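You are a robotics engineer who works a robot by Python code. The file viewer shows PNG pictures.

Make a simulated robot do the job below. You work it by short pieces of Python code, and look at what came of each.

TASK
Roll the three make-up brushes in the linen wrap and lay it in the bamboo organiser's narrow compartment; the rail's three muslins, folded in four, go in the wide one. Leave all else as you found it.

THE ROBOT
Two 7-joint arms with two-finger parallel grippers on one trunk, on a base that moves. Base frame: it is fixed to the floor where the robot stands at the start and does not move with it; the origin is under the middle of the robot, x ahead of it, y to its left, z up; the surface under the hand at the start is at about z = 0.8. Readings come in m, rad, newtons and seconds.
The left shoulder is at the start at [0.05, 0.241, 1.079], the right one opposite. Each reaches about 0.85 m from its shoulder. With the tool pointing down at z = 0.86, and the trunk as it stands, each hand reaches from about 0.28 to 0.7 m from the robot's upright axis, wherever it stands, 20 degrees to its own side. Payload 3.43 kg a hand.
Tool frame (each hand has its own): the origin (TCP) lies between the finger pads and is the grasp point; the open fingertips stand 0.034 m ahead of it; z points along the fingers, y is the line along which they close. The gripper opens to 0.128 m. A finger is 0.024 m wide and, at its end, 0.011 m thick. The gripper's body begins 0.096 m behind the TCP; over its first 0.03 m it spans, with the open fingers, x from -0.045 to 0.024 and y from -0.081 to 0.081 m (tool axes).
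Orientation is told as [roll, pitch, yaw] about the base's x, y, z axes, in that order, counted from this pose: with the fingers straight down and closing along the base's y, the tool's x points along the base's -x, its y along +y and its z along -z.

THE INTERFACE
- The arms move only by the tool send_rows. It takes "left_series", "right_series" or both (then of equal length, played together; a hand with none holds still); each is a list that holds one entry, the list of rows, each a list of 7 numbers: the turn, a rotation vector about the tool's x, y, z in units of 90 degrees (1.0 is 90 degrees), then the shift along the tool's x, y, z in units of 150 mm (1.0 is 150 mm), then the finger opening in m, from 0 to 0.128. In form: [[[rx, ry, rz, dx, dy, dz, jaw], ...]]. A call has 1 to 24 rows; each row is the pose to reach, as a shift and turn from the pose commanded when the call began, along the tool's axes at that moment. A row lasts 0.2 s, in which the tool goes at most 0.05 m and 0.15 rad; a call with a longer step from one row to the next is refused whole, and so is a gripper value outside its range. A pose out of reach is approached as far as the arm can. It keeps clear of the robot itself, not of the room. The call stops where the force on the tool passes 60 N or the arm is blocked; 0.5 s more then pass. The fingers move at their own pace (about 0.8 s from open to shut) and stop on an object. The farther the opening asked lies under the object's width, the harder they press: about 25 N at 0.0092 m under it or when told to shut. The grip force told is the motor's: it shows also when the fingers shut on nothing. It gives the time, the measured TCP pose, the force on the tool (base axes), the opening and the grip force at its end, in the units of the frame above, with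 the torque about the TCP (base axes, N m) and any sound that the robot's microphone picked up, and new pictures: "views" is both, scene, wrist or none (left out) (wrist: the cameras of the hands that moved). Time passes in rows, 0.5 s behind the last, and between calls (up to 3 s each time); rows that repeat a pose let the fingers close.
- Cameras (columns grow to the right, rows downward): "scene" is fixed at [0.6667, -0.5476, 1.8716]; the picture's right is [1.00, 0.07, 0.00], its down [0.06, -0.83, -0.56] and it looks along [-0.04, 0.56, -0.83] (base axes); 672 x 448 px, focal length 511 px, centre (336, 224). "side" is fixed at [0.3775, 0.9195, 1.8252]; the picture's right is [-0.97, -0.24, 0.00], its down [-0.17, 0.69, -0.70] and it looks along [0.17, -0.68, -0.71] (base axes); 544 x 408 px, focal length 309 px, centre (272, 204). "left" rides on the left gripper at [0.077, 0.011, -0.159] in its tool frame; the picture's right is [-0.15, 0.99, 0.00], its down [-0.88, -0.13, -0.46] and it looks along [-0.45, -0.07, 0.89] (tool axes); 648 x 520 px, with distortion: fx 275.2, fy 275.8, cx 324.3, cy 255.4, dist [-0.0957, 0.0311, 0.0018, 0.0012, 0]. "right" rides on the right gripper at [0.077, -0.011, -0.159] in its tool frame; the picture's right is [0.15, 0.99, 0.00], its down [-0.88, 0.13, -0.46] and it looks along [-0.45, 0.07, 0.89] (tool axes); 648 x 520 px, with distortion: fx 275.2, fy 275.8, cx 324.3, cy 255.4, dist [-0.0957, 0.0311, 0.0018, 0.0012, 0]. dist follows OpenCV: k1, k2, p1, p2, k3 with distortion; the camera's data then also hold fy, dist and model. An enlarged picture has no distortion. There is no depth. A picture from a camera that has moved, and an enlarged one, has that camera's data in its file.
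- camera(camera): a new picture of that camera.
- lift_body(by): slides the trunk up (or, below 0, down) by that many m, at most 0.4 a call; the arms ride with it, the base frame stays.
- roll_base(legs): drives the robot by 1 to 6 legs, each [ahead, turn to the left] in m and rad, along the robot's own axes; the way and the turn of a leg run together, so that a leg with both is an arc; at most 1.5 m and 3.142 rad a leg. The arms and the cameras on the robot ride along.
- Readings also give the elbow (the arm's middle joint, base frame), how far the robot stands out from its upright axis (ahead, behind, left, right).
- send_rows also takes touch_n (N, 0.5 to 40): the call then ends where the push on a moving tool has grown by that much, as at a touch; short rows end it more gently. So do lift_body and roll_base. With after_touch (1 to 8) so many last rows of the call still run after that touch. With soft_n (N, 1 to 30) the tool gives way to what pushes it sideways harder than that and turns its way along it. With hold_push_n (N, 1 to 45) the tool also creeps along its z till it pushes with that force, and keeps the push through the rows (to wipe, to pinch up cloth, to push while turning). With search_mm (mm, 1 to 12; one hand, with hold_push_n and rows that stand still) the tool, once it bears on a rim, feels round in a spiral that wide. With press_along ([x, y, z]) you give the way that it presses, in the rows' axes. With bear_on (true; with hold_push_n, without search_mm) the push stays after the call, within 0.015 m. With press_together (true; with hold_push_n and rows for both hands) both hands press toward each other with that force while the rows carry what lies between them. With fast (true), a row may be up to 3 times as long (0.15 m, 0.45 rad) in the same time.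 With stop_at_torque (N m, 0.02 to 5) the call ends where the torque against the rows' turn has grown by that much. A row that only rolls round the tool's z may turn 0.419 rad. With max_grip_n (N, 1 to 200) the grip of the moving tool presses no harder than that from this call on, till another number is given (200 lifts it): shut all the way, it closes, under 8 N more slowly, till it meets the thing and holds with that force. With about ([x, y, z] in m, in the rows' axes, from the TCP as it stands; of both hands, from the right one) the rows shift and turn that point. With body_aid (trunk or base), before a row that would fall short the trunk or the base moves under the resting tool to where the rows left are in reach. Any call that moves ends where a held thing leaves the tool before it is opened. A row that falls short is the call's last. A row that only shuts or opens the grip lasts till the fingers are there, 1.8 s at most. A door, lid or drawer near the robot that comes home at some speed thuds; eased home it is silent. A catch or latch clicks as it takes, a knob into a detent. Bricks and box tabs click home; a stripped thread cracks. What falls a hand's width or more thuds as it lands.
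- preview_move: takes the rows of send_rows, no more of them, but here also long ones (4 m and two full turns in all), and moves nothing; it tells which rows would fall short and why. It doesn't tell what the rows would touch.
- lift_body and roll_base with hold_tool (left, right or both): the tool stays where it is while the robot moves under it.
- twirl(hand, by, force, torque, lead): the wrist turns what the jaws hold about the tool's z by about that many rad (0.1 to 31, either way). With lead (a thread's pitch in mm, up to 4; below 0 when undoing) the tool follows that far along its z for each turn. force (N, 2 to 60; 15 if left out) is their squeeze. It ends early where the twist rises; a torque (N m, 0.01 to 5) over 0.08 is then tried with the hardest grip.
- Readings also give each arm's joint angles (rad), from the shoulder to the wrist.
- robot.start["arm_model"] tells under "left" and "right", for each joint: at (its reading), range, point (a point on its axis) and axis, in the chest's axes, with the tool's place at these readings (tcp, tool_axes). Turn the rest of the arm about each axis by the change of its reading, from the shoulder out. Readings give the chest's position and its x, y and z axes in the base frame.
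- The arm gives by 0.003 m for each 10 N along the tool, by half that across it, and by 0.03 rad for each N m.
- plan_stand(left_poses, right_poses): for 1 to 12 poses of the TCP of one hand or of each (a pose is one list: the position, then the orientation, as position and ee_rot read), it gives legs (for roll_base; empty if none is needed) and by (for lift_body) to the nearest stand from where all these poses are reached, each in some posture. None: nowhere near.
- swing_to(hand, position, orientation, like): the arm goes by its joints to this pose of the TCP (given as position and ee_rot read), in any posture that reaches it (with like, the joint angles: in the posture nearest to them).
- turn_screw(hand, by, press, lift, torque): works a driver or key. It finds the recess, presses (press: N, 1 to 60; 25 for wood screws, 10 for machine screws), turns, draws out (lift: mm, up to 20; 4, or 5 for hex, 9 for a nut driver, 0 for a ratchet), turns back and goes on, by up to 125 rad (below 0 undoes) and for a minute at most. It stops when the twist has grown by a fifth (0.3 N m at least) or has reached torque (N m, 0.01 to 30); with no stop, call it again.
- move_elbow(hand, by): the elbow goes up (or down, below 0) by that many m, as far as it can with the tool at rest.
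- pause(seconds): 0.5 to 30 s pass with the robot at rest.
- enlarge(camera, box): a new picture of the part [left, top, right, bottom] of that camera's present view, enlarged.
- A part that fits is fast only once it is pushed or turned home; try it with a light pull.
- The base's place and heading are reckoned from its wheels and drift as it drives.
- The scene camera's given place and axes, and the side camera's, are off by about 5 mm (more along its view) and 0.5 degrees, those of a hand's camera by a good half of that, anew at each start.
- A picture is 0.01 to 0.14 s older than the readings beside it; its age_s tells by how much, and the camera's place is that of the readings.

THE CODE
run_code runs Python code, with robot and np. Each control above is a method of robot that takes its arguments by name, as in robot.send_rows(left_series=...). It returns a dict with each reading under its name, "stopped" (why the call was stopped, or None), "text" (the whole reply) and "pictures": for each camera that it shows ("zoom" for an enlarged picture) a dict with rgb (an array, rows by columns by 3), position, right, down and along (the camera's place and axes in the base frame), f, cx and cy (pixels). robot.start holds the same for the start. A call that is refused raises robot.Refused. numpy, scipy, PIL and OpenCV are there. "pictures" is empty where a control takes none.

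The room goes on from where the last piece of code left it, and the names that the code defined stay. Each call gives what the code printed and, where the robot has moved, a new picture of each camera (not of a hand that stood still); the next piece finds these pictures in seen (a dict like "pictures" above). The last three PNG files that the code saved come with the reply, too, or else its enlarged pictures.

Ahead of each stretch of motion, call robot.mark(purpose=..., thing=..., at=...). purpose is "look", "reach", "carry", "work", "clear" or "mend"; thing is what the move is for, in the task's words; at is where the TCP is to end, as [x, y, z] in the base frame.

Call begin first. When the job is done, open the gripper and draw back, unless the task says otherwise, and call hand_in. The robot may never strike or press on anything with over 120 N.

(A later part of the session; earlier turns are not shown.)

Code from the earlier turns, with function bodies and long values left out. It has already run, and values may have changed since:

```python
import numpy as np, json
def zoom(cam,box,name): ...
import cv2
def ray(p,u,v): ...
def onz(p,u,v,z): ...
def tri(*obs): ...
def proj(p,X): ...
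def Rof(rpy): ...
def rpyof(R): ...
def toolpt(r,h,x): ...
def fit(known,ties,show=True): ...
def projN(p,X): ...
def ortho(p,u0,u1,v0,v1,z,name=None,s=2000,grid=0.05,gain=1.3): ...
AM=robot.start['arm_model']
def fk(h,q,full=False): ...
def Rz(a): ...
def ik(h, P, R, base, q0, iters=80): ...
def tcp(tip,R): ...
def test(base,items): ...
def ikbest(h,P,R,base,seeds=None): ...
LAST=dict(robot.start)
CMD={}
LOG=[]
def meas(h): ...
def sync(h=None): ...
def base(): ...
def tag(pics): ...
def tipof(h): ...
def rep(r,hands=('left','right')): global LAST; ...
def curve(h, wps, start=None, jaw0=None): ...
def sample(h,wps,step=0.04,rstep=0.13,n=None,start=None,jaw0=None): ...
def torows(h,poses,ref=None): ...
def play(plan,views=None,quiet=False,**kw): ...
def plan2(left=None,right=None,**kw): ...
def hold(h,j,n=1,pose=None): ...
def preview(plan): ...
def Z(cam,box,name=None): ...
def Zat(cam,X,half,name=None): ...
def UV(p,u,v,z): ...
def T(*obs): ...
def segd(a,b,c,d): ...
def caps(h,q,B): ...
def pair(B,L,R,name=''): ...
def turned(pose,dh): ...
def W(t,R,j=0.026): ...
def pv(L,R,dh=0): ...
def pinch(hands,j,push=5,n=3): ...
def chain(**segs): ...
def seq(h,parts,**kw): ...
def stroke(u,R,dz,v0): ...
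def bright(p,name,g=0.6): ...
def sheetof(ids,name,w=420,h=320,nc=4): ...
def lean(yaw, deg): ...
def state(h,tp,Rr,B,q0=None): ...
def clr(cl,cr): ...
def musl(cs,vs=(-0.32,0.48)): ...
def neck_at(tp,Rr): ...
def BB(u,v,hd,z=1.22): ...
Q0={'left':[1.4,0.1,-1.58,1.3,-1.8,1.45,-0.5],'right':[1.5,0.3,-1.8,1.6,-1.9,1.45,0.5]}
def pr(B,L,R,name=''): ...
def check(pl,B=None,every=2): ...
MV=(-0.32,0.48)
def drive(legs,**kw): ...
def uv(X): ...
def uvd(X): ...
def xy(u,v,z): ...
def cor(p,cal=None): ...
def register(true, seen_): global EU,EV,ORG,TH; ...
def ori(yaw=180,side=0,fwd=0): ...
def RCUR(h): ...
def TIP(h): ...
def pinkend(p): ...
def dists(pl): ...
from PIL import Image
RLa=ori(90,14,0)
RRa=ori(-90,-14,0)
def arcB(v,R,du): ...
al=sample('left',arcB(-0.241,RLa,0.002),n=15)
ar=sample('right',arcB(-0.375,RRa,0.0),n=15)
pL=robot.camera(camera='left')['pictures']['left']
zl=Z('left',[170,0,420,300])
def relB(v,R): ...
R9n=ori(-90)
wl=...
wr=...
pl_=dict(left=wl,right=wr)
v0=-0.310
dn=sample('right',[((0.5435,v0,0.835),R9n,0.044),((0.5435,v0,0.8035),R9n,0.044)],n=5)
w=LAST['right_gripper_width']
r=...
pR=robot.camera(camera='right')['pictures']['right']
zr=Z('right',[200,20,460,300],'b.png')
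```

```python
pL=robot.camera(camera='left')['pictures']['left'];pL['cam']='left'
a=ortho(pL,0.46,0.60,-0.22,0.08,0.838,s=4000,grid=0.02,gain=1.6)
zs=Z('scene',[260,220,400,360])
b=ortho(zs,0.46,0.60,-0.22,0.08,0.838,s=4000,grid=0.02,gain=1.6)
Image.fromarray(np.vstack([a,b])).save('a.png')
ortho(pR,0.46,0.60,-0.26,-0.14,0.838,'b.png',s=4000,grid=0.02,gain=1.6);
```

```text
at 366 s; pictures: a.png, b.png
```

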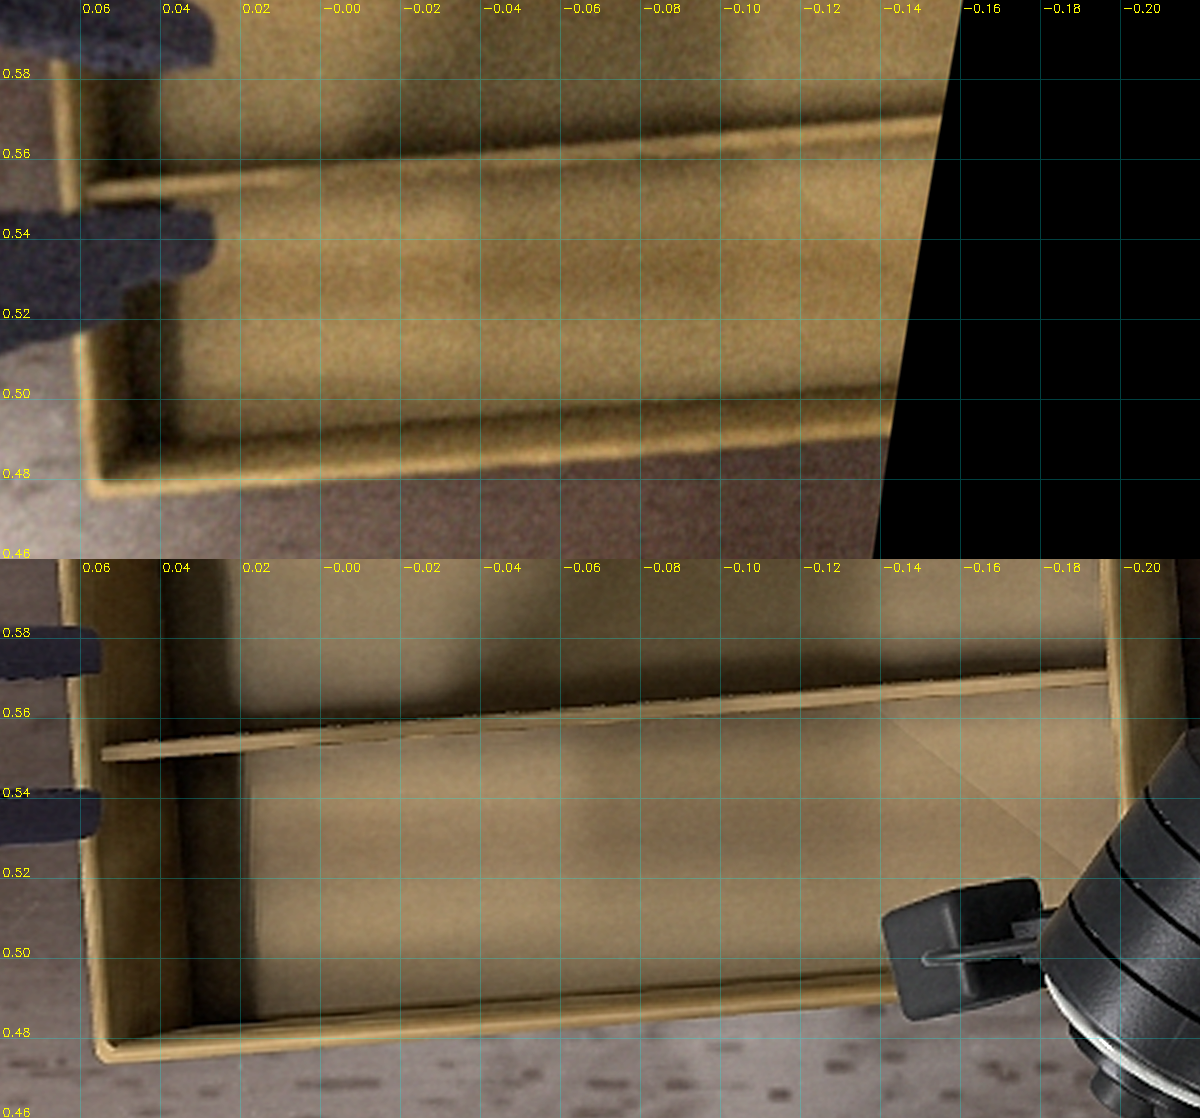

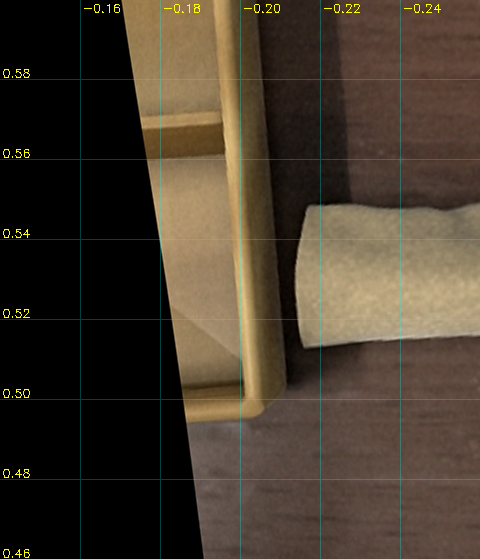

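```python
RO=ori(-85.5);v1=-0.068;uc=0.5247
gp=sample('right',[((0.532,-0.3125,0.8035),R9n,0.0)],n=1)
gp=hold('right',0.0,6,gp[-1][:2])
c1=sample('right',[((0.538,-0.3125,0.845),R9n,0),((0.555,-0.295,0.883),R9n,0),((0.578,-0.17,0.888),RO,0),((0.592,-0.085,0.883),RO,0),((0.588,v1+0.004,0.862),RO,0),((0.562,v1+0.003,0.8465),RO,0),((uc+0.0075,v1,0.8415),RO,0)],start=gp[-1][:2],jaw0=0,n=15)
c2=sample('right',[((uc+0.005,v1,0.825),RO,0),((uc-0.001,v1,0.812),RO,0),((uc-0.001,v1,0.8078),RO,0)],start=c1[-1][:2],jaw0=0,n=4)
c3=[W((uc,v1,0.808),RO,0.033),W((uc,v1,0.810),RO,0.033),W((uc,v1,0.816),RO,0.036),W((uc,v1,0.820),RO,0.043),W((uc,v1,0.826),RO,0.044)]
la=sample('left',[((0.58,0.14,0.915),ori(90,10,0),0.026),((0.60,0.26,0.93),ori(90,10,0),0.026)],n=8)
check(dict(right=gp+c1+c2+c3,left=hold('left',0.026,6)+la),every=1)
print(len(c1+c2+c3),[np.round(uv(P+0.034*R[:,2]),3).tolist() for P,R,j in c1+c2])
print(preview(dict(right=c1+c2,left=la+[la[-1]]*(len(c1+c2)-len(la)))))
```

```text
N 30 clr 0.187 musl 0.081 0.076 err 0.000 0.058 margin 0.12 0.02 {'left': [0.71, 2.07, -1.14, 1.97, -1.15, 1.05, -1.33], 'right': [1.31, -0.37, -1.75, 1.26, -1.78, 1.42, -0.38]}
24 [[0.534, -0.312, 0.822], [0.539, -0.312, 0.849], [0.549, -0.304, 0.874], [0.56, -0.282, 0.885], [0.566, -0.255, 0.886], [0.57, -0.227, 0.887], [0.574, -0.199, 0.888], [0.578, -0.171, 0.888], [0.583, -0.143, 0.888], [0.589, -0.116, 0.886], [0.592, -0.088, 0.883], [0.59, -0.066, 0.867], [0.57, -0.065, 0.849], [0.543, -0.067, 0.842], [0.532, -0.068, 0.842], [0.532, -0.068, 0.834], [0.529, -0.068, 0.823], [0.524, -0.068, 0.812], [0.524, -0.068, 0.808]]
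right hand would fall short: row 11, 12, 13, 14, 15, 16, 17, 18, 19 (row 11: the arm would meet the robot's body; short by 0.029 m and 0.0 rad; no clear posture reaches the last pose from here; it does with the tool turned by [0.262, 0.052, 0.0] rad about the base axes; with body_aid the robot looks for a place from which the rows are in reach)
None
at 366 s; pictures: scene, side
```

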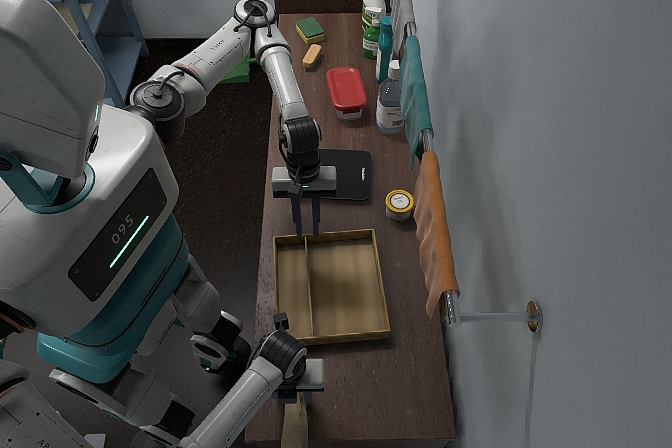

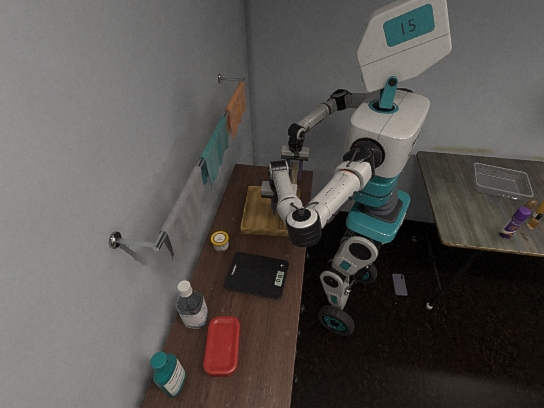

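```python
print(MV,base())
```

```text
(-0.32, 0.48) (0.1762, -0.1036, -0.303, 1.2204)
at 366 s; pictures: none, as the robot has not moved
```

```python
print(AM['left']['range'],AM['right']['range'])
GL=ori(90,15,35);GR=ori(-90,-15,35)
for hd in (-8,-3,2,7):
    B=BB(0.166,-0.119,hd);print('--- heading',hd)
    for nm,tp in (('roll pick',(0.532,-0.3125,0.8035)),('roll put',(0.525,-0.068,0.808))):
        q,e,m,c=state('right',tp,RO,B,Q0['right']);print(nm,'e%.3f m%.2f'%(e,m),q.round(2))
    pr(B,((0.766,-0.102,1.275),GL),((0.766,-0.292,1.275),GR),'orange ')
    pr(B,((0.70,-0.102,1.41),GL),((0.70,-0.292,1.41),GR),'lifted ')
    pr(B,((0.766,0.179,1.275),GL),((0.766,-0.011,1.275),GR),'teal   ')
    pr(B,((0.575,0.035,0.82),ori(94,15,0)),((0.59,-0.155,0.82),ori(-86,-15,0)),'lay nr ')
    pr(B,((0.70,0.045,0.82),ori(94,15,10)),((0.715,-0.145,0.82),ori(-86,-15,10)),'lay far')
    pr(B,((0.69,0.045,0.81),ori(184)),((0.59,0.037,0.81),ori(4,0,15)),'fold a ')
    pr(B,((0.705,-0.16,0.82),ori(184)),((0.605,-0.168,0.82),ori(4,0,15)),'fold b ')
```

```text
[[-1.15192, 2.96706], [-0.40143, 2.56563], [-2.56563, 2.56563], [0.03491, 2.51327], [-2.86234, 2.86234], [-2.00713, 2.00713], [-3.00197, 3.00197]] [[-1.15192, 2.96706], [-0.40143, 2.56563], [-2.56563, 2.56563], [0.03491, 2.51327], [-2.86234, 2.86234], [-2.00713, 2.00713], [-3.00197, 3.00197]]
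--- heading -8
roll pick e0.000 m0.59 [ 1.3   0.66 -1.73  1.92 -1.89  1.34 -0.48]
roll put e0.000 m0.31 [ 1.34 -0.09 -1.79  1.49 -1.79  1.36 -0.15]
orange  L e0.000 m0.56 [ 0.5   1.48  1.45 -0.33] R e0.000 m0.63 [ 0.5   1.32  1.38 -0.74] clr 0.068 (5, 5) musl -0.014 -0.014
lifted  L e0.000 m0.35 [ 0.37  1.21  1.66 -0.44] R e0.000 m0.40 [ 0.41  1.08  1.61 -0.81] clr 0.068 (5, 5) musl 0.105 0.105
teal    L e0.000 m0.42 [ 1.13  1.53  1.58 -0.9 ] R e0.000 m0.10 [-0.3   0.7   1.35 -0.55] clr 0.068 (5, 5) musl -0.014 -0.014
lay nr  L e0.000 m0.48 [ 1.1   2.04  1.16 -0.44] R e0.000 m0.74 [ 0.34  1.6   1.18 -0.51] clr 0.088 (5, 5) musl 0.127 0.113
lay far L e0.000 m0.79 [ 0.97  1.72  1.07 -0.59] R e0.000 m0.56 [ 0.16  1.18  1.07 -0.71] clr 0.086 (5, 5) musl 0.065 0.055
fold a  L e0.000 m0.68 [0.74 1.53 1.33 1.03] R e0.041 m0.02 [-0.38  1.07  1.36 -1.74] clr -0.000 (6, 6) musl 0.040 0.165
fold b  L e0.000 m0.53 [0.13 1.06 1.35 1.16] R e0.000 m0.60 [ 0.2   1.72  1.25 -1.69] clr 0.007 (6, 6) musl 0.024 0.163
--- heading -3
roll pick e0.000 m0.51 [ 1.26  0.79 -1.7   2.   -1.93  1.35 -0.43]
roll put e0.000 m0.40 [ 1.36  0.   -1.81  1.58 -1.79  1.34 -0.08]
orange  L e0.000 m0.60 [ 0.38  1.38  1.41 -0.38] R e0.000 m0.60 [ 0.63  1.42  1.41 -0.68] clr 0.068 (5, 5) musl -0.014 -0.014
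lifted  L e0.000 m0.38 [ 0.27  1.12  1.63 -0.49] R e0.000 m0.36 [ 0.52  1.18  1.64 -0.75] clr 0.068 (5, 5) musl 0.105 0.105
teal    L e0.000 m0.49 [ 1.    1.46  1.52 -0.92] R e0.000 m0.24 [-0.16  0.87  1.37 -0.45] clr 0.068 (5, 5) musl -0.014 -0.014
lay nr  L e0.000 m0.56 [ 0.96  1.96  1.18 -0.48] R e0.000 m0.82 [ 0.46  1.7   1.17 -0.45] clr 0.088 (5, 5) musl 0.127 0.113
lay far L e0.000 m0.89 [ 0.83  1.63  1.08 -0.63] R e0.000 m0.70 [ 0.29  1.31  1.07 -0.63] clr 0.086 (5, 5) musl 0.065 0.055
fold a  L e0.000 m0.68 [0.59 1.42 1.32 0.98] R e0.000 m0.05 [-0.35  1.17  1.34 -1.64] clr 0.007 (6, 6) musl 0.040 0.181
fold b  L e0.000 m0.37 [-0.03  0.89  1.36  1.07] R e0.000 m0.70 [ 0.3   1.81  1.27 -1.63] clr 0.007 (6, 6) musl 0.024 0.163
--- heading 2
roll pick e0.000 m0.43 [ 1.2   0.91 -1.66  2.08 -1.96  1.36 -0.39]
roll put e0.000 m0.50 [ 1.37  0.1  -1.81  1.66 -1.8   1.33 -0.  ]
orange  L e0.000 m0.63 [ 0.26  1.28  1.38 -0.44] R e0.000 m0.55 [ 0.75  1.51  1.45 -0.64] clr 0.068 (5, 5) musl -0.014 -0.014
lifted  L e0.000 m0.41 [ 0.17  1.02  1.6  -0.56] R e0.000 m0.32 [ 0.62  1.27  1.69 -0.7 ] clr 0.068 (5, 5) musl 0.105 0.105
teal    L e0.000 m0.54 [ 0.87  1.37  1.47 -0.96] R e0.000 m0.38 [-0.03  1.01  1.39 -0.36] clr 0.068 (5, 5) musl -0.014 -0.014
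lay nr  L e0.000 m0.64 [ 0.84  1.88  1.2  -0.52] R e0.000 m0.73 [ 0.58  1.79  1.17 -0.39] clr 0.088 (5, 5) musl 0.127 0.113
lay far L e0.000 m0.92 [ 0.69  1.53  1.09 -0.68] R e0.000 m0.83 [ 0.43  1.42  1.07 -0.55] clr 0.086 (5, 5) musl 0.065 0.055
fold a  L e0.000 m0.68 [0.45 1.31 1.32 0.92] R e0.000 m0.15 [-0.25  1.27  1.34 -1.55] clr 0.007 (6, 6) musl 0.040 0.173
fold b  L e0.000 m0.20 [-0.2   0.69  1.37  0.95] R e0.000 m0.62 [ 0.41  1.89  1.3  -1.57] clr 0.007 (6, 6) musl 0.024 0.163
--- heading 7
roll pick e0.000 m0.36 [ 1.13  1.04 -1.61  2.15 -1.99  1.36 -0.36]
roll put e0.000 m0.60 [ 1.37  0.2  -1.82  1.74 -1.82  1.33  0.07]
orange  L e0.000 m0.54 [ 0.14  1.17  1.35 -0.51] R e0.000 m0.50 [ 0.87  1.6   1.5  -0.6 ] clr 0.068 (5, 5) musl -0.014 -0.014
lifted  L e0.000 m0.43 [ 0.05  0.9   1.58 -0.63] R e0.000 m0.27 [ 0.72  1.34  1.74 -0.66] clr 0.068 (5, 5) musl 0.105 0.105
teal    L e0.000 m0.58 [ 0.73  1.27  1.43 -1.  ] R e0.000 m0.50 [ 0.1   1.14  1.41 -0.29] clr 0.068 (5, 5) musl -0.014 -0.014
lay nr  L e0.000 m0.73 [ 0.71  1.79  1.2  -0.56] R e0.000 m0.64 [ 0.7   1.88  1.17 -0.34] clr 0.088 (5, 5) musl 0.127 0.113
lay far L e0.000 m0.92 [ 0.55  1.42  1.09 -0.74] R e0.000 m0.93 [ 0.57  1.53  1.07 -0.49] clr 0.086 (5, 5) musl 0.065 0.055
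fold a  L e0.000 m0.68 [0.3  1.18 1.33 0.85] R e0.000 m0.25 [-0.15  1.36  1.34 -1.46] clr 0.007 (6, 6) musl 0.040 0.149
fold b  L e0.026 m0.02 [-0.38  0.39  1.38  0.78] R e0.000 m0.54 [ 0.52  1.97  1.32 -1.51] clr 0.020 (6, 6) musl 0.024 0.156
at 366 s; pictures: none, as the robot has not moved
```

```python
robot.mark(purpose='reach',thing='linen wrap with the brushes',at=list(CMD['right'][0]))
r=drive([(0,24.5)],hold_tool='right')
pR=robot.camera(camera='right')['pictures']['right'];pR['cam']='right'
pL=robot.camera(camera='left')['pictures']['left'];pL['cam']='left'
a=ortho(pR,0.46,0.76,-0.26,-0.14,0.8395,s=3000,grid=0.02,gain=1.6)
b=ortho(pL,0.46,0.76,-0.02,0.12,0.8395,s=3000,grid=0.02,gain=1.6)
Image.fromarray(np.hstack([b,a])).save('a.png')
ortho(pR,0.46,0.62,-0.43,-0.19,0.815,'b.png',s=4000,grid=0.02,gain=1.6);
```

```text
t 370.0 stopped None
  left tip [0.4632 0.1809 0.9008] rot [ -0.2   9.7 120.1] F [0.2, 0.3, 0.0] w 0.0262 g 0.2 q [ 1.26  1.52 -1.48  2.4  -1.7   1.27 -0.29]
  right tip [ 0.5318 -0.3128  0.8054] rot [ -0.6   0.  -84.6] F [1.0, -0.2, -0.9] w 0.0456 g 0.0 q [ 1.2   0.9  -1.64  2.06 -1.94  1.37 -0.34]
base [ 0.165 -0.118] heading 1.5 : [0.43, 0.28, 0.61, 0.53]
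c
at 371 s; pictures: scene, left, side, a.png, b.png
```

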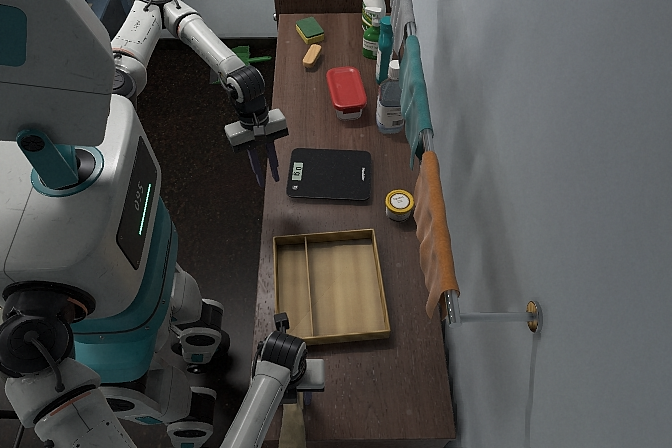

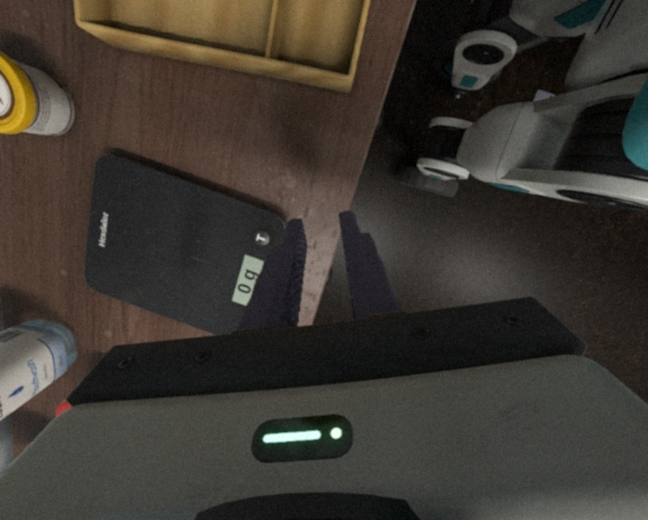

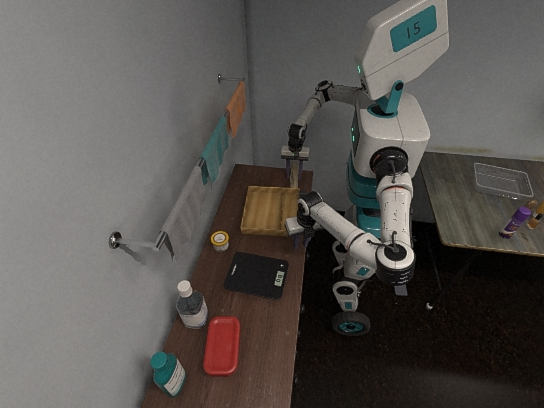

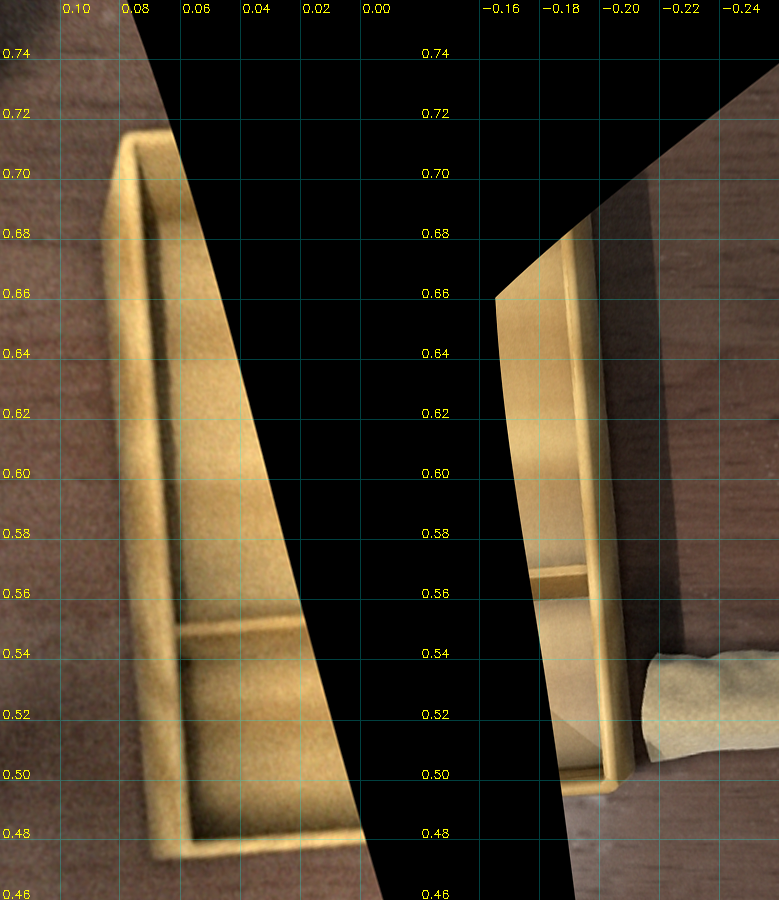

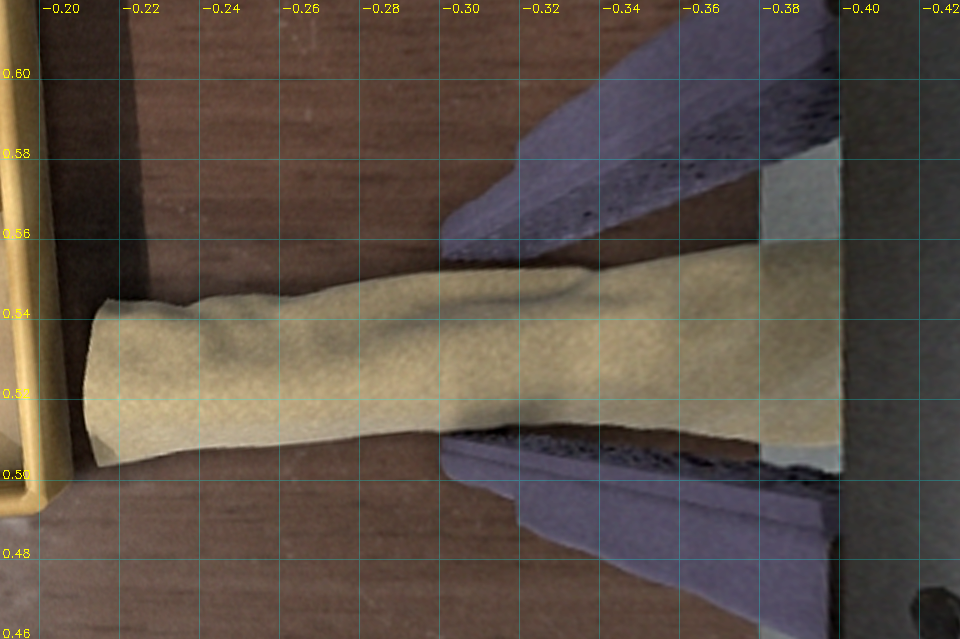

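```python
gp=sample('right',[((0.5305,-0.3125,0.8035),R9n,0.0)],n=1)
gp=hold('right',0.0,6,gp[-1][:2])
c1=sample('right',[((0.538,-0.3125,0.845),R9n,0),((0.555,-0.297,0.885),R9n,0),((0.578,-0.17,0.89),RO,0),((0.592,-0.085,0.885),RO,0),((0.588,v1+0.004,0.864),RO,0),((0.562,v1+0.003,0.849),RO,0),((uc+0.0075,v1,0.8435),RO,0)],start=gp[-1][:2],jaw0=0,n=15)
c2=sample('right',[((uc+0.005,v1,0.825),RO,0),((uc-0.001,v1,0.812),RO,0),((uc-0.001,v1,0.8078),RO,0)],start=c1[-1][:2],jaw0=0,n=4)
check(dict(right=gp+c1+c2+c3),every=1)
preview(dict(right=c1+c2))
```

```text
N 30 clr 0.100 musl 0.229 0.091 err 0.000 0.000 margin 0.12 0.41 {'left': [0.81, 1.51, -1.02, 2.4, -1.7, 1.3, -0.29], 'right': [1.42, 0.1, -1.81, 1.68, -1.75, 1.34, -0.0]}
every row is in reach
at 371 s; pictures: scene, side
```

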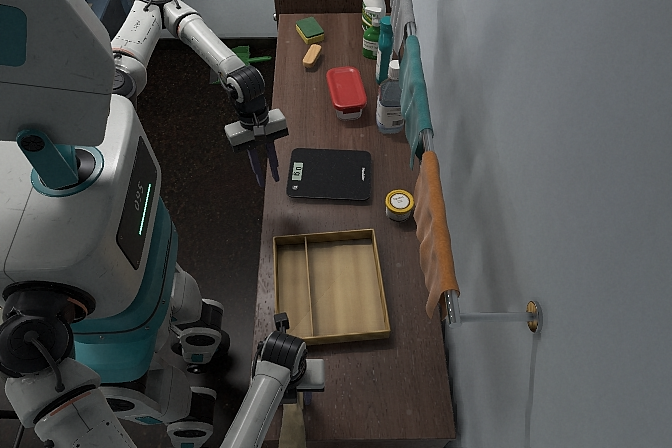

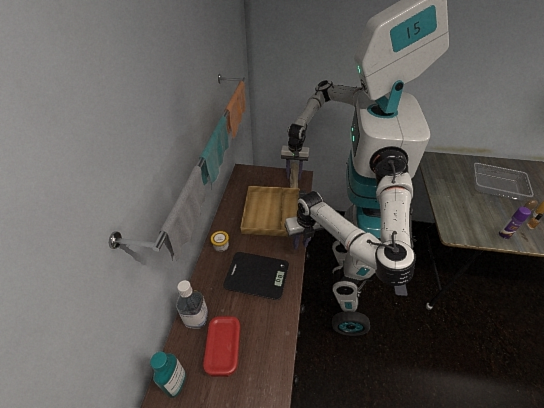

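```python
robot.mark(purpose='reach',thing='linen wrap with the brushes',at=list(gp[-1][0]))
r=play(dict(right=gp),max_grip_n=5)
w=LAST['right_gripper_width']
if r['stopped'] is None and 0.022<w<0.036:
    robot.mark(purpose='carry',thing='linen wrap with the brushes',at=list(c2[-1][0]))
    r=play(dict(right=c1+c2))
    if r['stopped'] is None:
        up=c3+[W((uc,v1,0.845),RO,0.044),W((uc,v1,0.868),RO,0.044),W((uc,v1,0.878),RO,0.044)]
        robot.mark(purpose='clear',thing='linen wrap with the brushes',at=list(up[-1][0]))
        r=play(dict(right=up))
pR=robot.camera(camera='right')['pictures']['right'];pR['cam']='right'
ortho(pR,0.46,0.60,-0.22,0.08,0.825,'a.png',s=4000,grid=0.02,gain=1.6)
zs=Z('scene',[250,220,410,360],'zs.png');zz=Z('side',[230,170,320,250],'zz.png')
```

```text
t 372.2 stopped None
  right tip [ 0.5306 -0.3122  0.804 ] rot [ -0.1  -0.1 -84.6] F [1.2, -0.6, 0.1] w 0.0259 g 3.6 q [ 1.2   0.9  -1.65  2.07 -1.96  1.37 -0.33]
   ['left_mean force: [0.18, 0.22, 0.09]', 'right_mean force: [1.23, -0.57, -0.29]', "right joints allow a turn about the tool's z of: [3.665, -2.793]"]
t 375.8 stopped stopped in row 13 (right hand): the held thing left the tool; the commanded pose is now the measured one
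  right tip [ 0.5751 -0.065   0.8556] rot [  0.   -0.1 -80.1] F [0.6, -0.3, -0.4] w 0.0104 g 0.2 q [ 1.34  0.1  -1.59  1.52 -1.8   1.52 -0.19]
   ["right joints allow a turn about the tool's z of: [3.491, -2.793]", 'stopped in row 13 (right hand): the held thing left the tool; the commanded pose is now the measured one']
  resync right [0.0509 0.0079 0.0478]
at 376 s; pictures: scene, right, side, a.png, zs.png, zz.png
```

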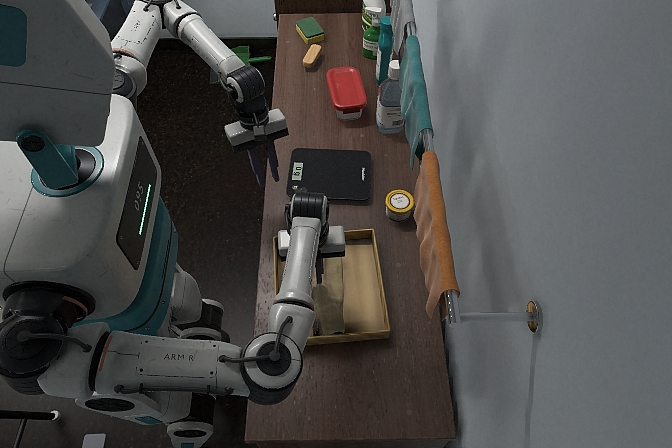

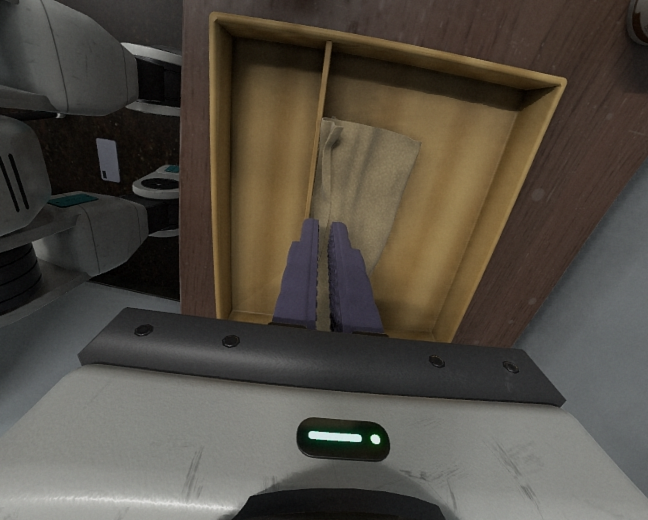

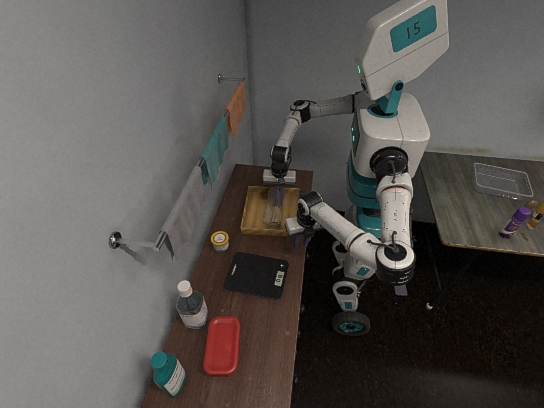

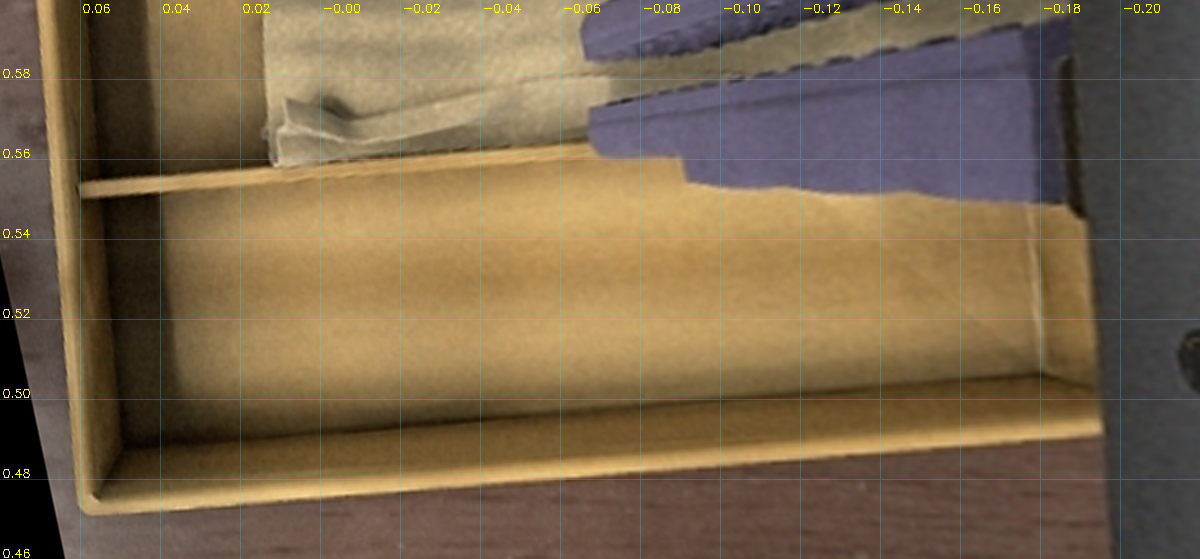

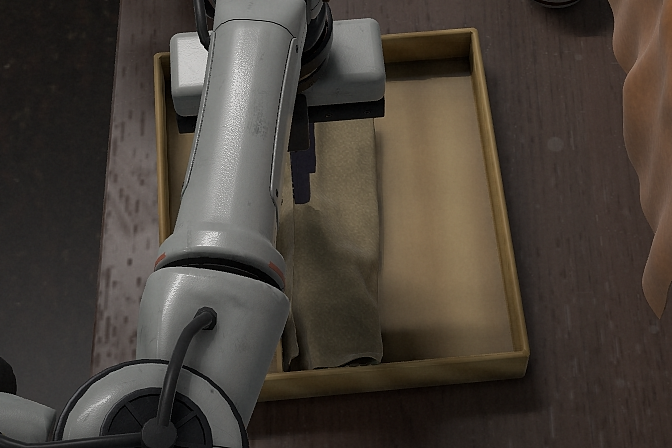

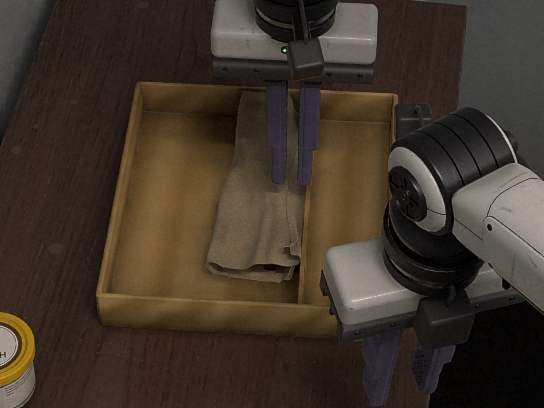

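```python
zz=Z('side',[255,205,295,235]);bright(zz,'a.png',0.6)
zr=Z('right',[270,90,450,300]);bright(zr,'b.png',0.7)
zs=Z('scene',[300,300,360,345]);bright(zs,'c.png',0.6)
print(LOG[-1]['text'])
```

```text
time: 375.8
left_position: [0.4421, 0.2266, 0.9341]
left_ee_rot: [-0.003, 0.169, 2.096]
left_contact_force: [1.0, 0.4, 0.5]
left_wrist_torque: [0.0, 0.12, -0.01]
left_gripper_width: 0.0262
left_gripper_force: 0.1
left_joint angles: [1.264, 1.518, -1.48, 2.396, -1.698, 1.272, -0.286]
left_elbow: [0.194, 0.452, 1.211]
right_position: [0.5798, -0.0126, 0.8896]
right_ee_rot: [0.0, -0.002, -1.398]
right_contact_force: [0.6, -0.3, -0.4]
right_wrist_torque: [0.09, 0.22, -0.18]
right_gripper_width: 0.0104
right_gripper_force: 0.2
right_joint angles: [1.335, 0.099, -1.592, 1.524, -1.803, 1.517, -0.188]
right_elbow: [0.556, -0.311, 1.147]
right joints allow a turn about the tool's z of: [3.491, -2.793]
trunk travel left (down, up): [-0.391, 0.01]
robot x, y, heading: [0.1774, -0.1056, 0.121]
stands out: [0.48, 0.28, 0.61, 0.3]
chest position: [0.1761, -0.1035, 1.2197]
chest axes: [[0.9927, 0.1204, 0.0], [-0.1204, 0.9927, -0.0001], [0.0, 0.0001, 1.0]]
stopped in row 13 (right hand): the held thing left the tool; the commanded pose is now the measured one
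at 376 s; pictures: a.png, b.png, c.png
```

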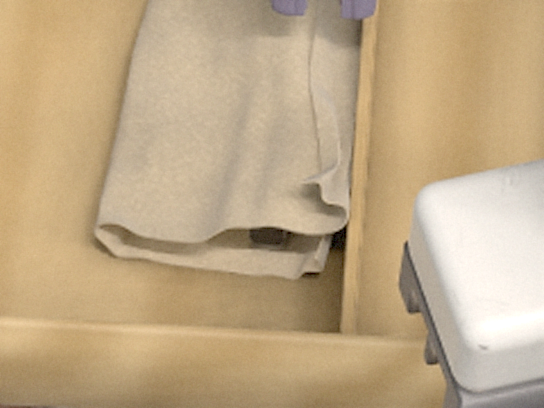

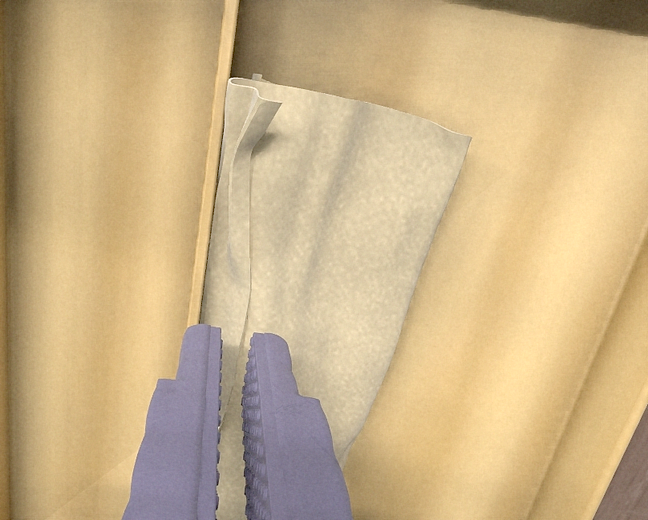

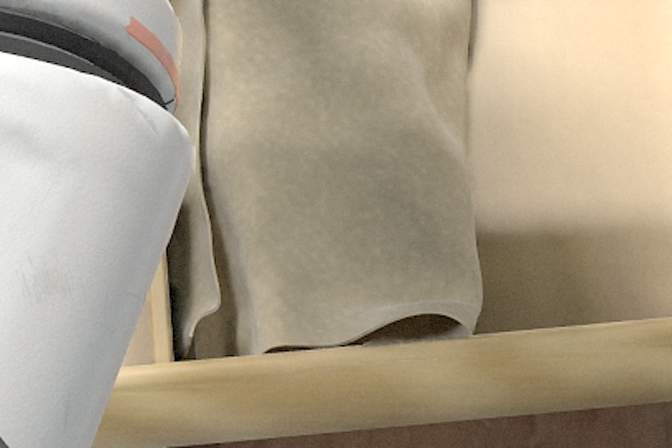

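```python
RLb=ori(94.5,14,0);RRb=ori(-85.5,-14,0)
mr=sample('right',[((0.585,-0.11,0.872),ori(-85.5,-7,0),0.015),((0.60,-0.152,0.868),RRb,0.02)],n=6)
ml=sample('left',[((0.53,0.08,0.895),ori(102,12,0),0.024),((0.589,-0.014,0.868),RLb,0.02)],n=9)
pl_=dict(left=ml,right=mr);check(pl_,every=1)
robot.mark(purpose='mend',thing='linen wrap with the brushes',at=list(mr[-1][0]))
r=play(pl_)
def cams():
    global pR,pL
    pR=robot.camera(camera='right')['pictures']['right'];pR['cam']='right'
    pL=robot.camera(camera='left')['pictures']['left'];pL['cam']='left'
def pair(a,b,name,g=1.6):
    H=min(a.shape[0],b.shape[0]);Image.fromarray(np.clip(np.hstack([a[:H],b[:H]]).astype(float)*g,0,255).astype(np.uint8)).save(name)
cams()
a=ortho(pL,0.54,0.66,-0.21,0.05,0.815,s=4500,grid=0.02,gain=1.6);b=ortho(pR,0.54,0.66,-0.21,0.05,0.815,s=4500,grid=0.02,gain=1.6)
Image.fromarray(np.vstack([a,b])).save('a.png')
zl=Z('left',[220,30,430,290]);zr=Z('right',[220,30,430,290]);pair(zl['rgb'],zr['rgb'],'b.png')
```

```text
N 9 clr 0.028 musl 0.097 0.086 err 0.000 0.000 margin 0.15 0.55 {'left': [1.35, 0.7, -1.58, 1.85, -1.67, 1.25, -0.37], 'right': [1.37, 0.55, -1.61, 1.79, -1.69, 1.23, -0.39]}
t 378.4 stopped None
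  left tip [ 0.5887 -0.014   0.8677] rot [  1.3  14.  100.1] F [0.4, 0.2, 0.6] w 0.0192 g 0.1 q [ 1.27  0.7  -1.49  1.85 -1.71  1.31 -0.38]
  right tip [ 0.5998 -0.1521  0.8677] rot [  1.2  13.8 -79.9] F [1.7, -0.9, -0.7] w 0.0197 g 0.1 q [ 1.27  0.55 -1.49  1.79 -1.76  1.32 -0.41]
   ["left joints allow a turn about the tool's z of: [2.618, -3.316]", "right joints allow a turn about the tool's z of: [3.491, -2.618]"]
at 378 s; pictures: scene, right, left, side, a.png, b.png
```

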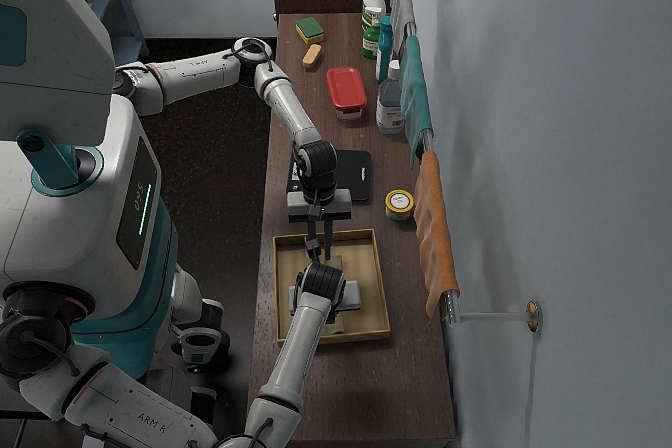

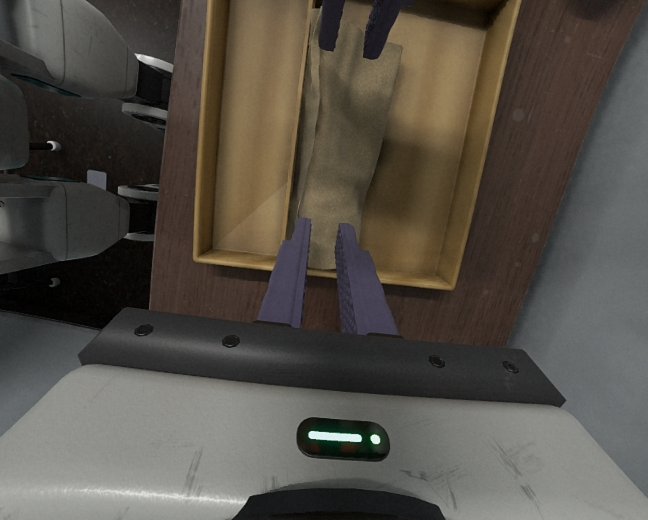

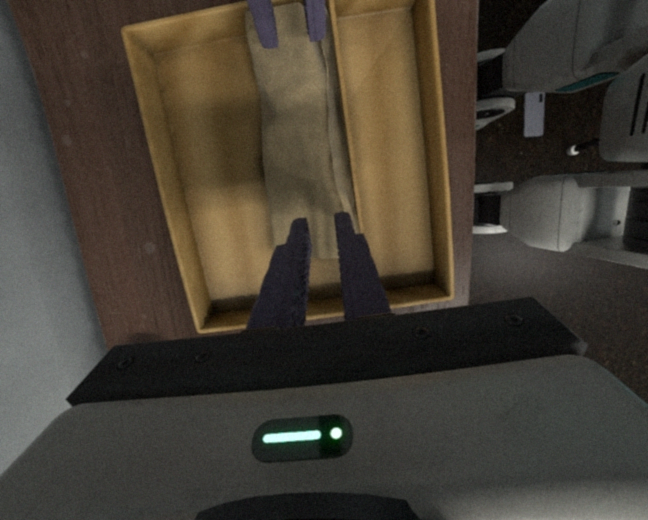

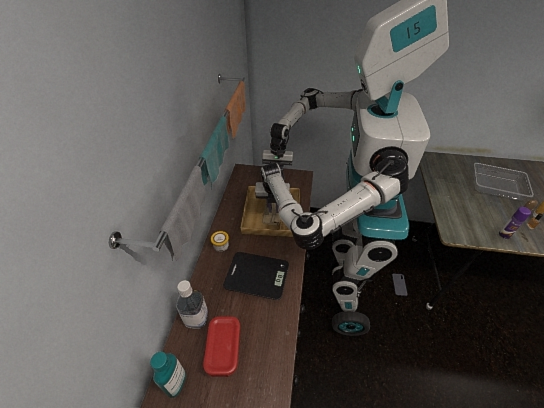

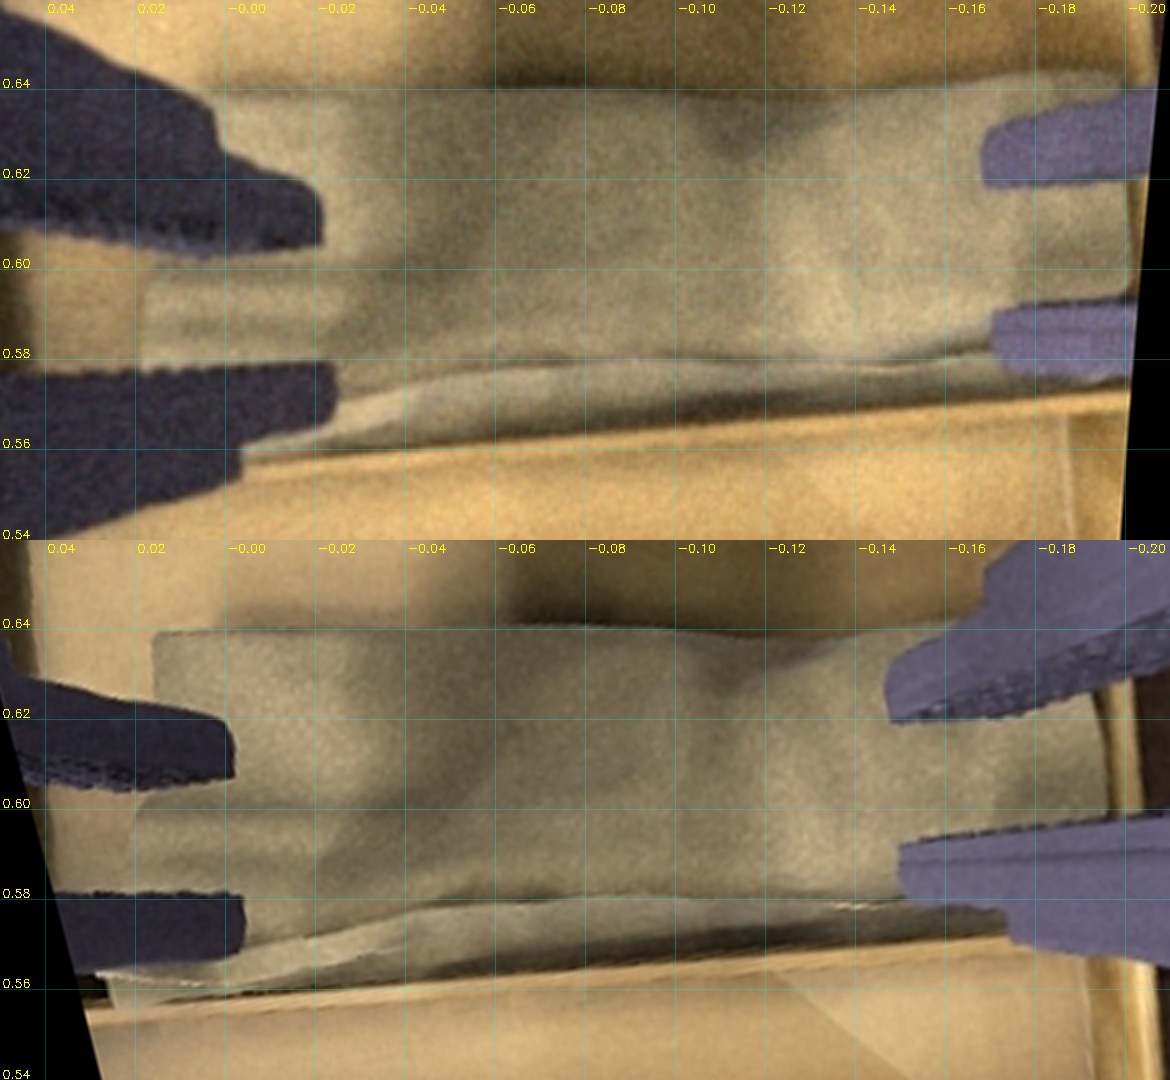

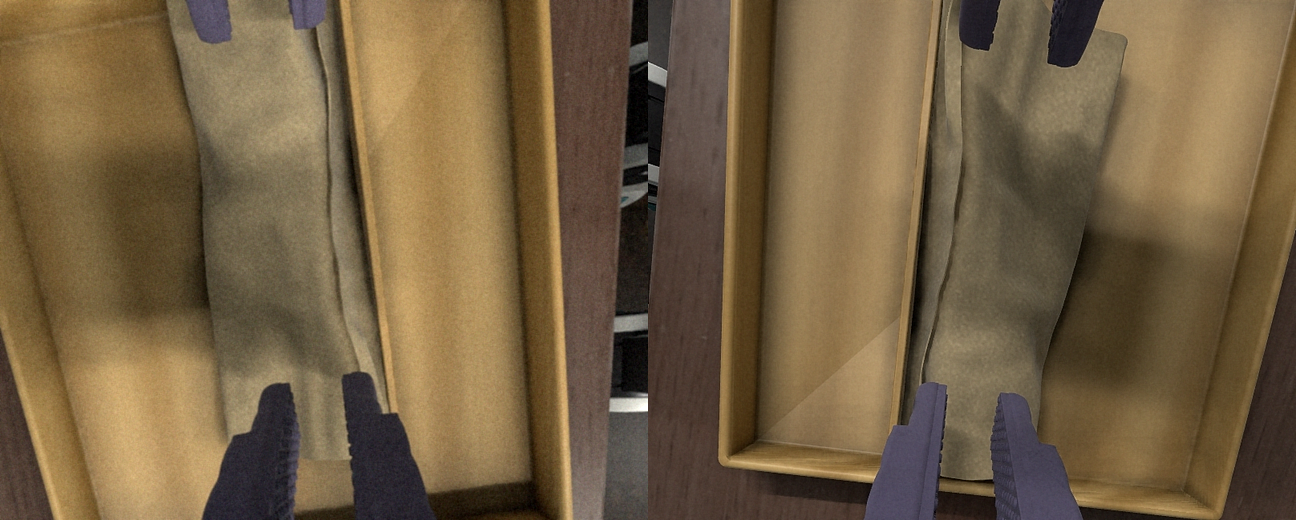

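```python
from scipy import ndimage as ndi
def stereo(pa,pb,u0,u1,v0,v1,zs,s=3000,win=(5,14),hp=6):
    sc=[]
    for z in zs:
        A=ortho(pa,u0,u1,v0,v1,z,s=s,grid=0,gain=1.0).astype(float).mean(2);B=ortho(pb,u0,u1,v0,v1,z,s=s,grid=0,gain=1.0).astype(float).mean(2)
        A=np.log(A+3);B=np.log(B+3)
        A=ndi.gaussian_filter(A,1.6)-ndi.gaussian_filter(A,hp);B=ndi.gaussian_filter(B,1.6)-ndi.gaussian_filter(B,hp)
        # texture along v only
        A=np.gradient(A,axis=1);B=np.gradient(B,axis=1)
        f=lambda x:ndi.gaussian_filter(x,win)
        sc.append(f(A*B)/np.sqrt(f(A*A)*f(B*B)+1e-12))
    sc=np.array(sc);return np.array(zs)[sc.argmax(0)],sc.max(0)
zl=Z('left',[230,40,400,220]);zr=Z('right',[260,40,430,220])
zs_=np.arange(0.795,0.846,0.001)
Hh,Cc=stereo(zl,zr,0.55,0.66,-0.15,-0.02,zs_,win=(5,25))
im=cv2.applyColorMap(np.clip((Hh-0.795)/0.05*255,0,255).astype(np.uint8),cv2.COLORMAP_JET)[...,::-1]
im=(im*np.clip(Cc*2,0,1)[...,None]).astype(np.uint8)
o=ortho(zr,0.55,0.66,-0.15,-0.02,0.815,s=3000,grid=0.02,gain=1.7)
Image.fromarray(cv2.resize(np.hstack([im,o]),None,fx=1.6,fy=1.6)).save('a.png')
for v in (-0.04,-0.085,-0.13):
    c=int((-0.02-v)*3000);print(v,[(round(u,3),round(float(Hh[int((0.66-u)*3000),c]),3),round(float(Cc[int((0.66-u)*3000),c]),1)) for u in np.arange(0.565,0.655,0.005)])
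```

```text
-0.04 [(np.float64(0.565), 0.839, 0.4), (np.float64(0.57), 0.836, 0.1), (np.float64(0.575), 0.84, 0.3), (np.float64(0.58), 0.83, 0.2), (np.float64(0.585), 0.83, 0.3), (np.float64(0.59), 0.824, 0.3), (np.float64(0.595), 0.822, 0.3), (np.float64(0.6), 0.818, 0.2), (np.float64(0.605), 0.815, 0.2), (np.float64(0.61), 0.814, 0.2), (np.float64(0.615), 0.8, 0.1), (np.float64(0.62), 0.813, 0.0), (np.float64(0.625), 0.802, 0.2), (np.float64(0.63), 0.816, 0.1), (np.float64(0.635), 0.805, 0.1), (np.float64(0.64), 0.833, 0.1), (np.float64(0.645), 0.817, 0.1), (np.float64(0.65), 0.819, 0.1), (np.float64(0.655), 0.823, 0.1)]
-0.085 [(np.float64(0.565), 0.841, 0.6), (np.float64(0.57), 0.842, 0.5), (np.float64(0.575), 0.832, 0.3), (np.float64(0.58), 0.842, 0.3), (np.float64(0.585), 0.828, 0.3), (np.float64(0.59), 0.829, 0.4), (np.float64(0.595), 0.828, 0.4), (np.float64(0.6), 0.828, 0.2), (np.float64(0.605), 0.795, 0.3), (np.float64(0.61), 0.839, 0.2), (np.float64(0.615), 0.815, 0.3), (np.float64(0.62), 0.804, 0.2), (np.float64(0.625), 0.814, 0.4), (np.float64(0.63), 0.814, 0.5), (np.float64(0.635), 0.812, 0.3), (np.float64(0.64), 0.834, 0.2), (np.float64(0.645), 0.819, 0.1), (np.float64(0.65), 0.83, 0.2), (np.float64(0.655), 0.832, 0.1)]
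-0.13 [(np.float64(0.565), 0.836, 0.3), (np.float64(0.57), 0.83, 0.2), (np.float64(0.575), 0.807, 0.2), (np.float64(0.58), 0.838, 0.2), (np.float64(0.585), 0.827, 0.2), (np.float64(0.59), 0.828, 0.2), (np.float64(0.595), 0.801, 0.2), (np.float64(0.6), 0.8, 0.1), (np.float64(0.605), 0.827, 0.1), (np.float64(0.61), 0.82, 0.1), (np.float64(0.615), 0.814, 0.1), (np.float64(0.62), 0.8, 0.1), (np.float64(0.625), 0.809, 0.1), (np.float64(0.63), 0.824, 0.1), (np.float64(0.635), 0.845, 0.2), (np.float64(0.64), 0.809, 0.1), (np.float64(0.645), 0.831, 0.1), (np.float64(0.65), 0.821, 0.3), (np.float64(0.655), 0.804, 0.2)]
at 378 s; pictures: a.png
```

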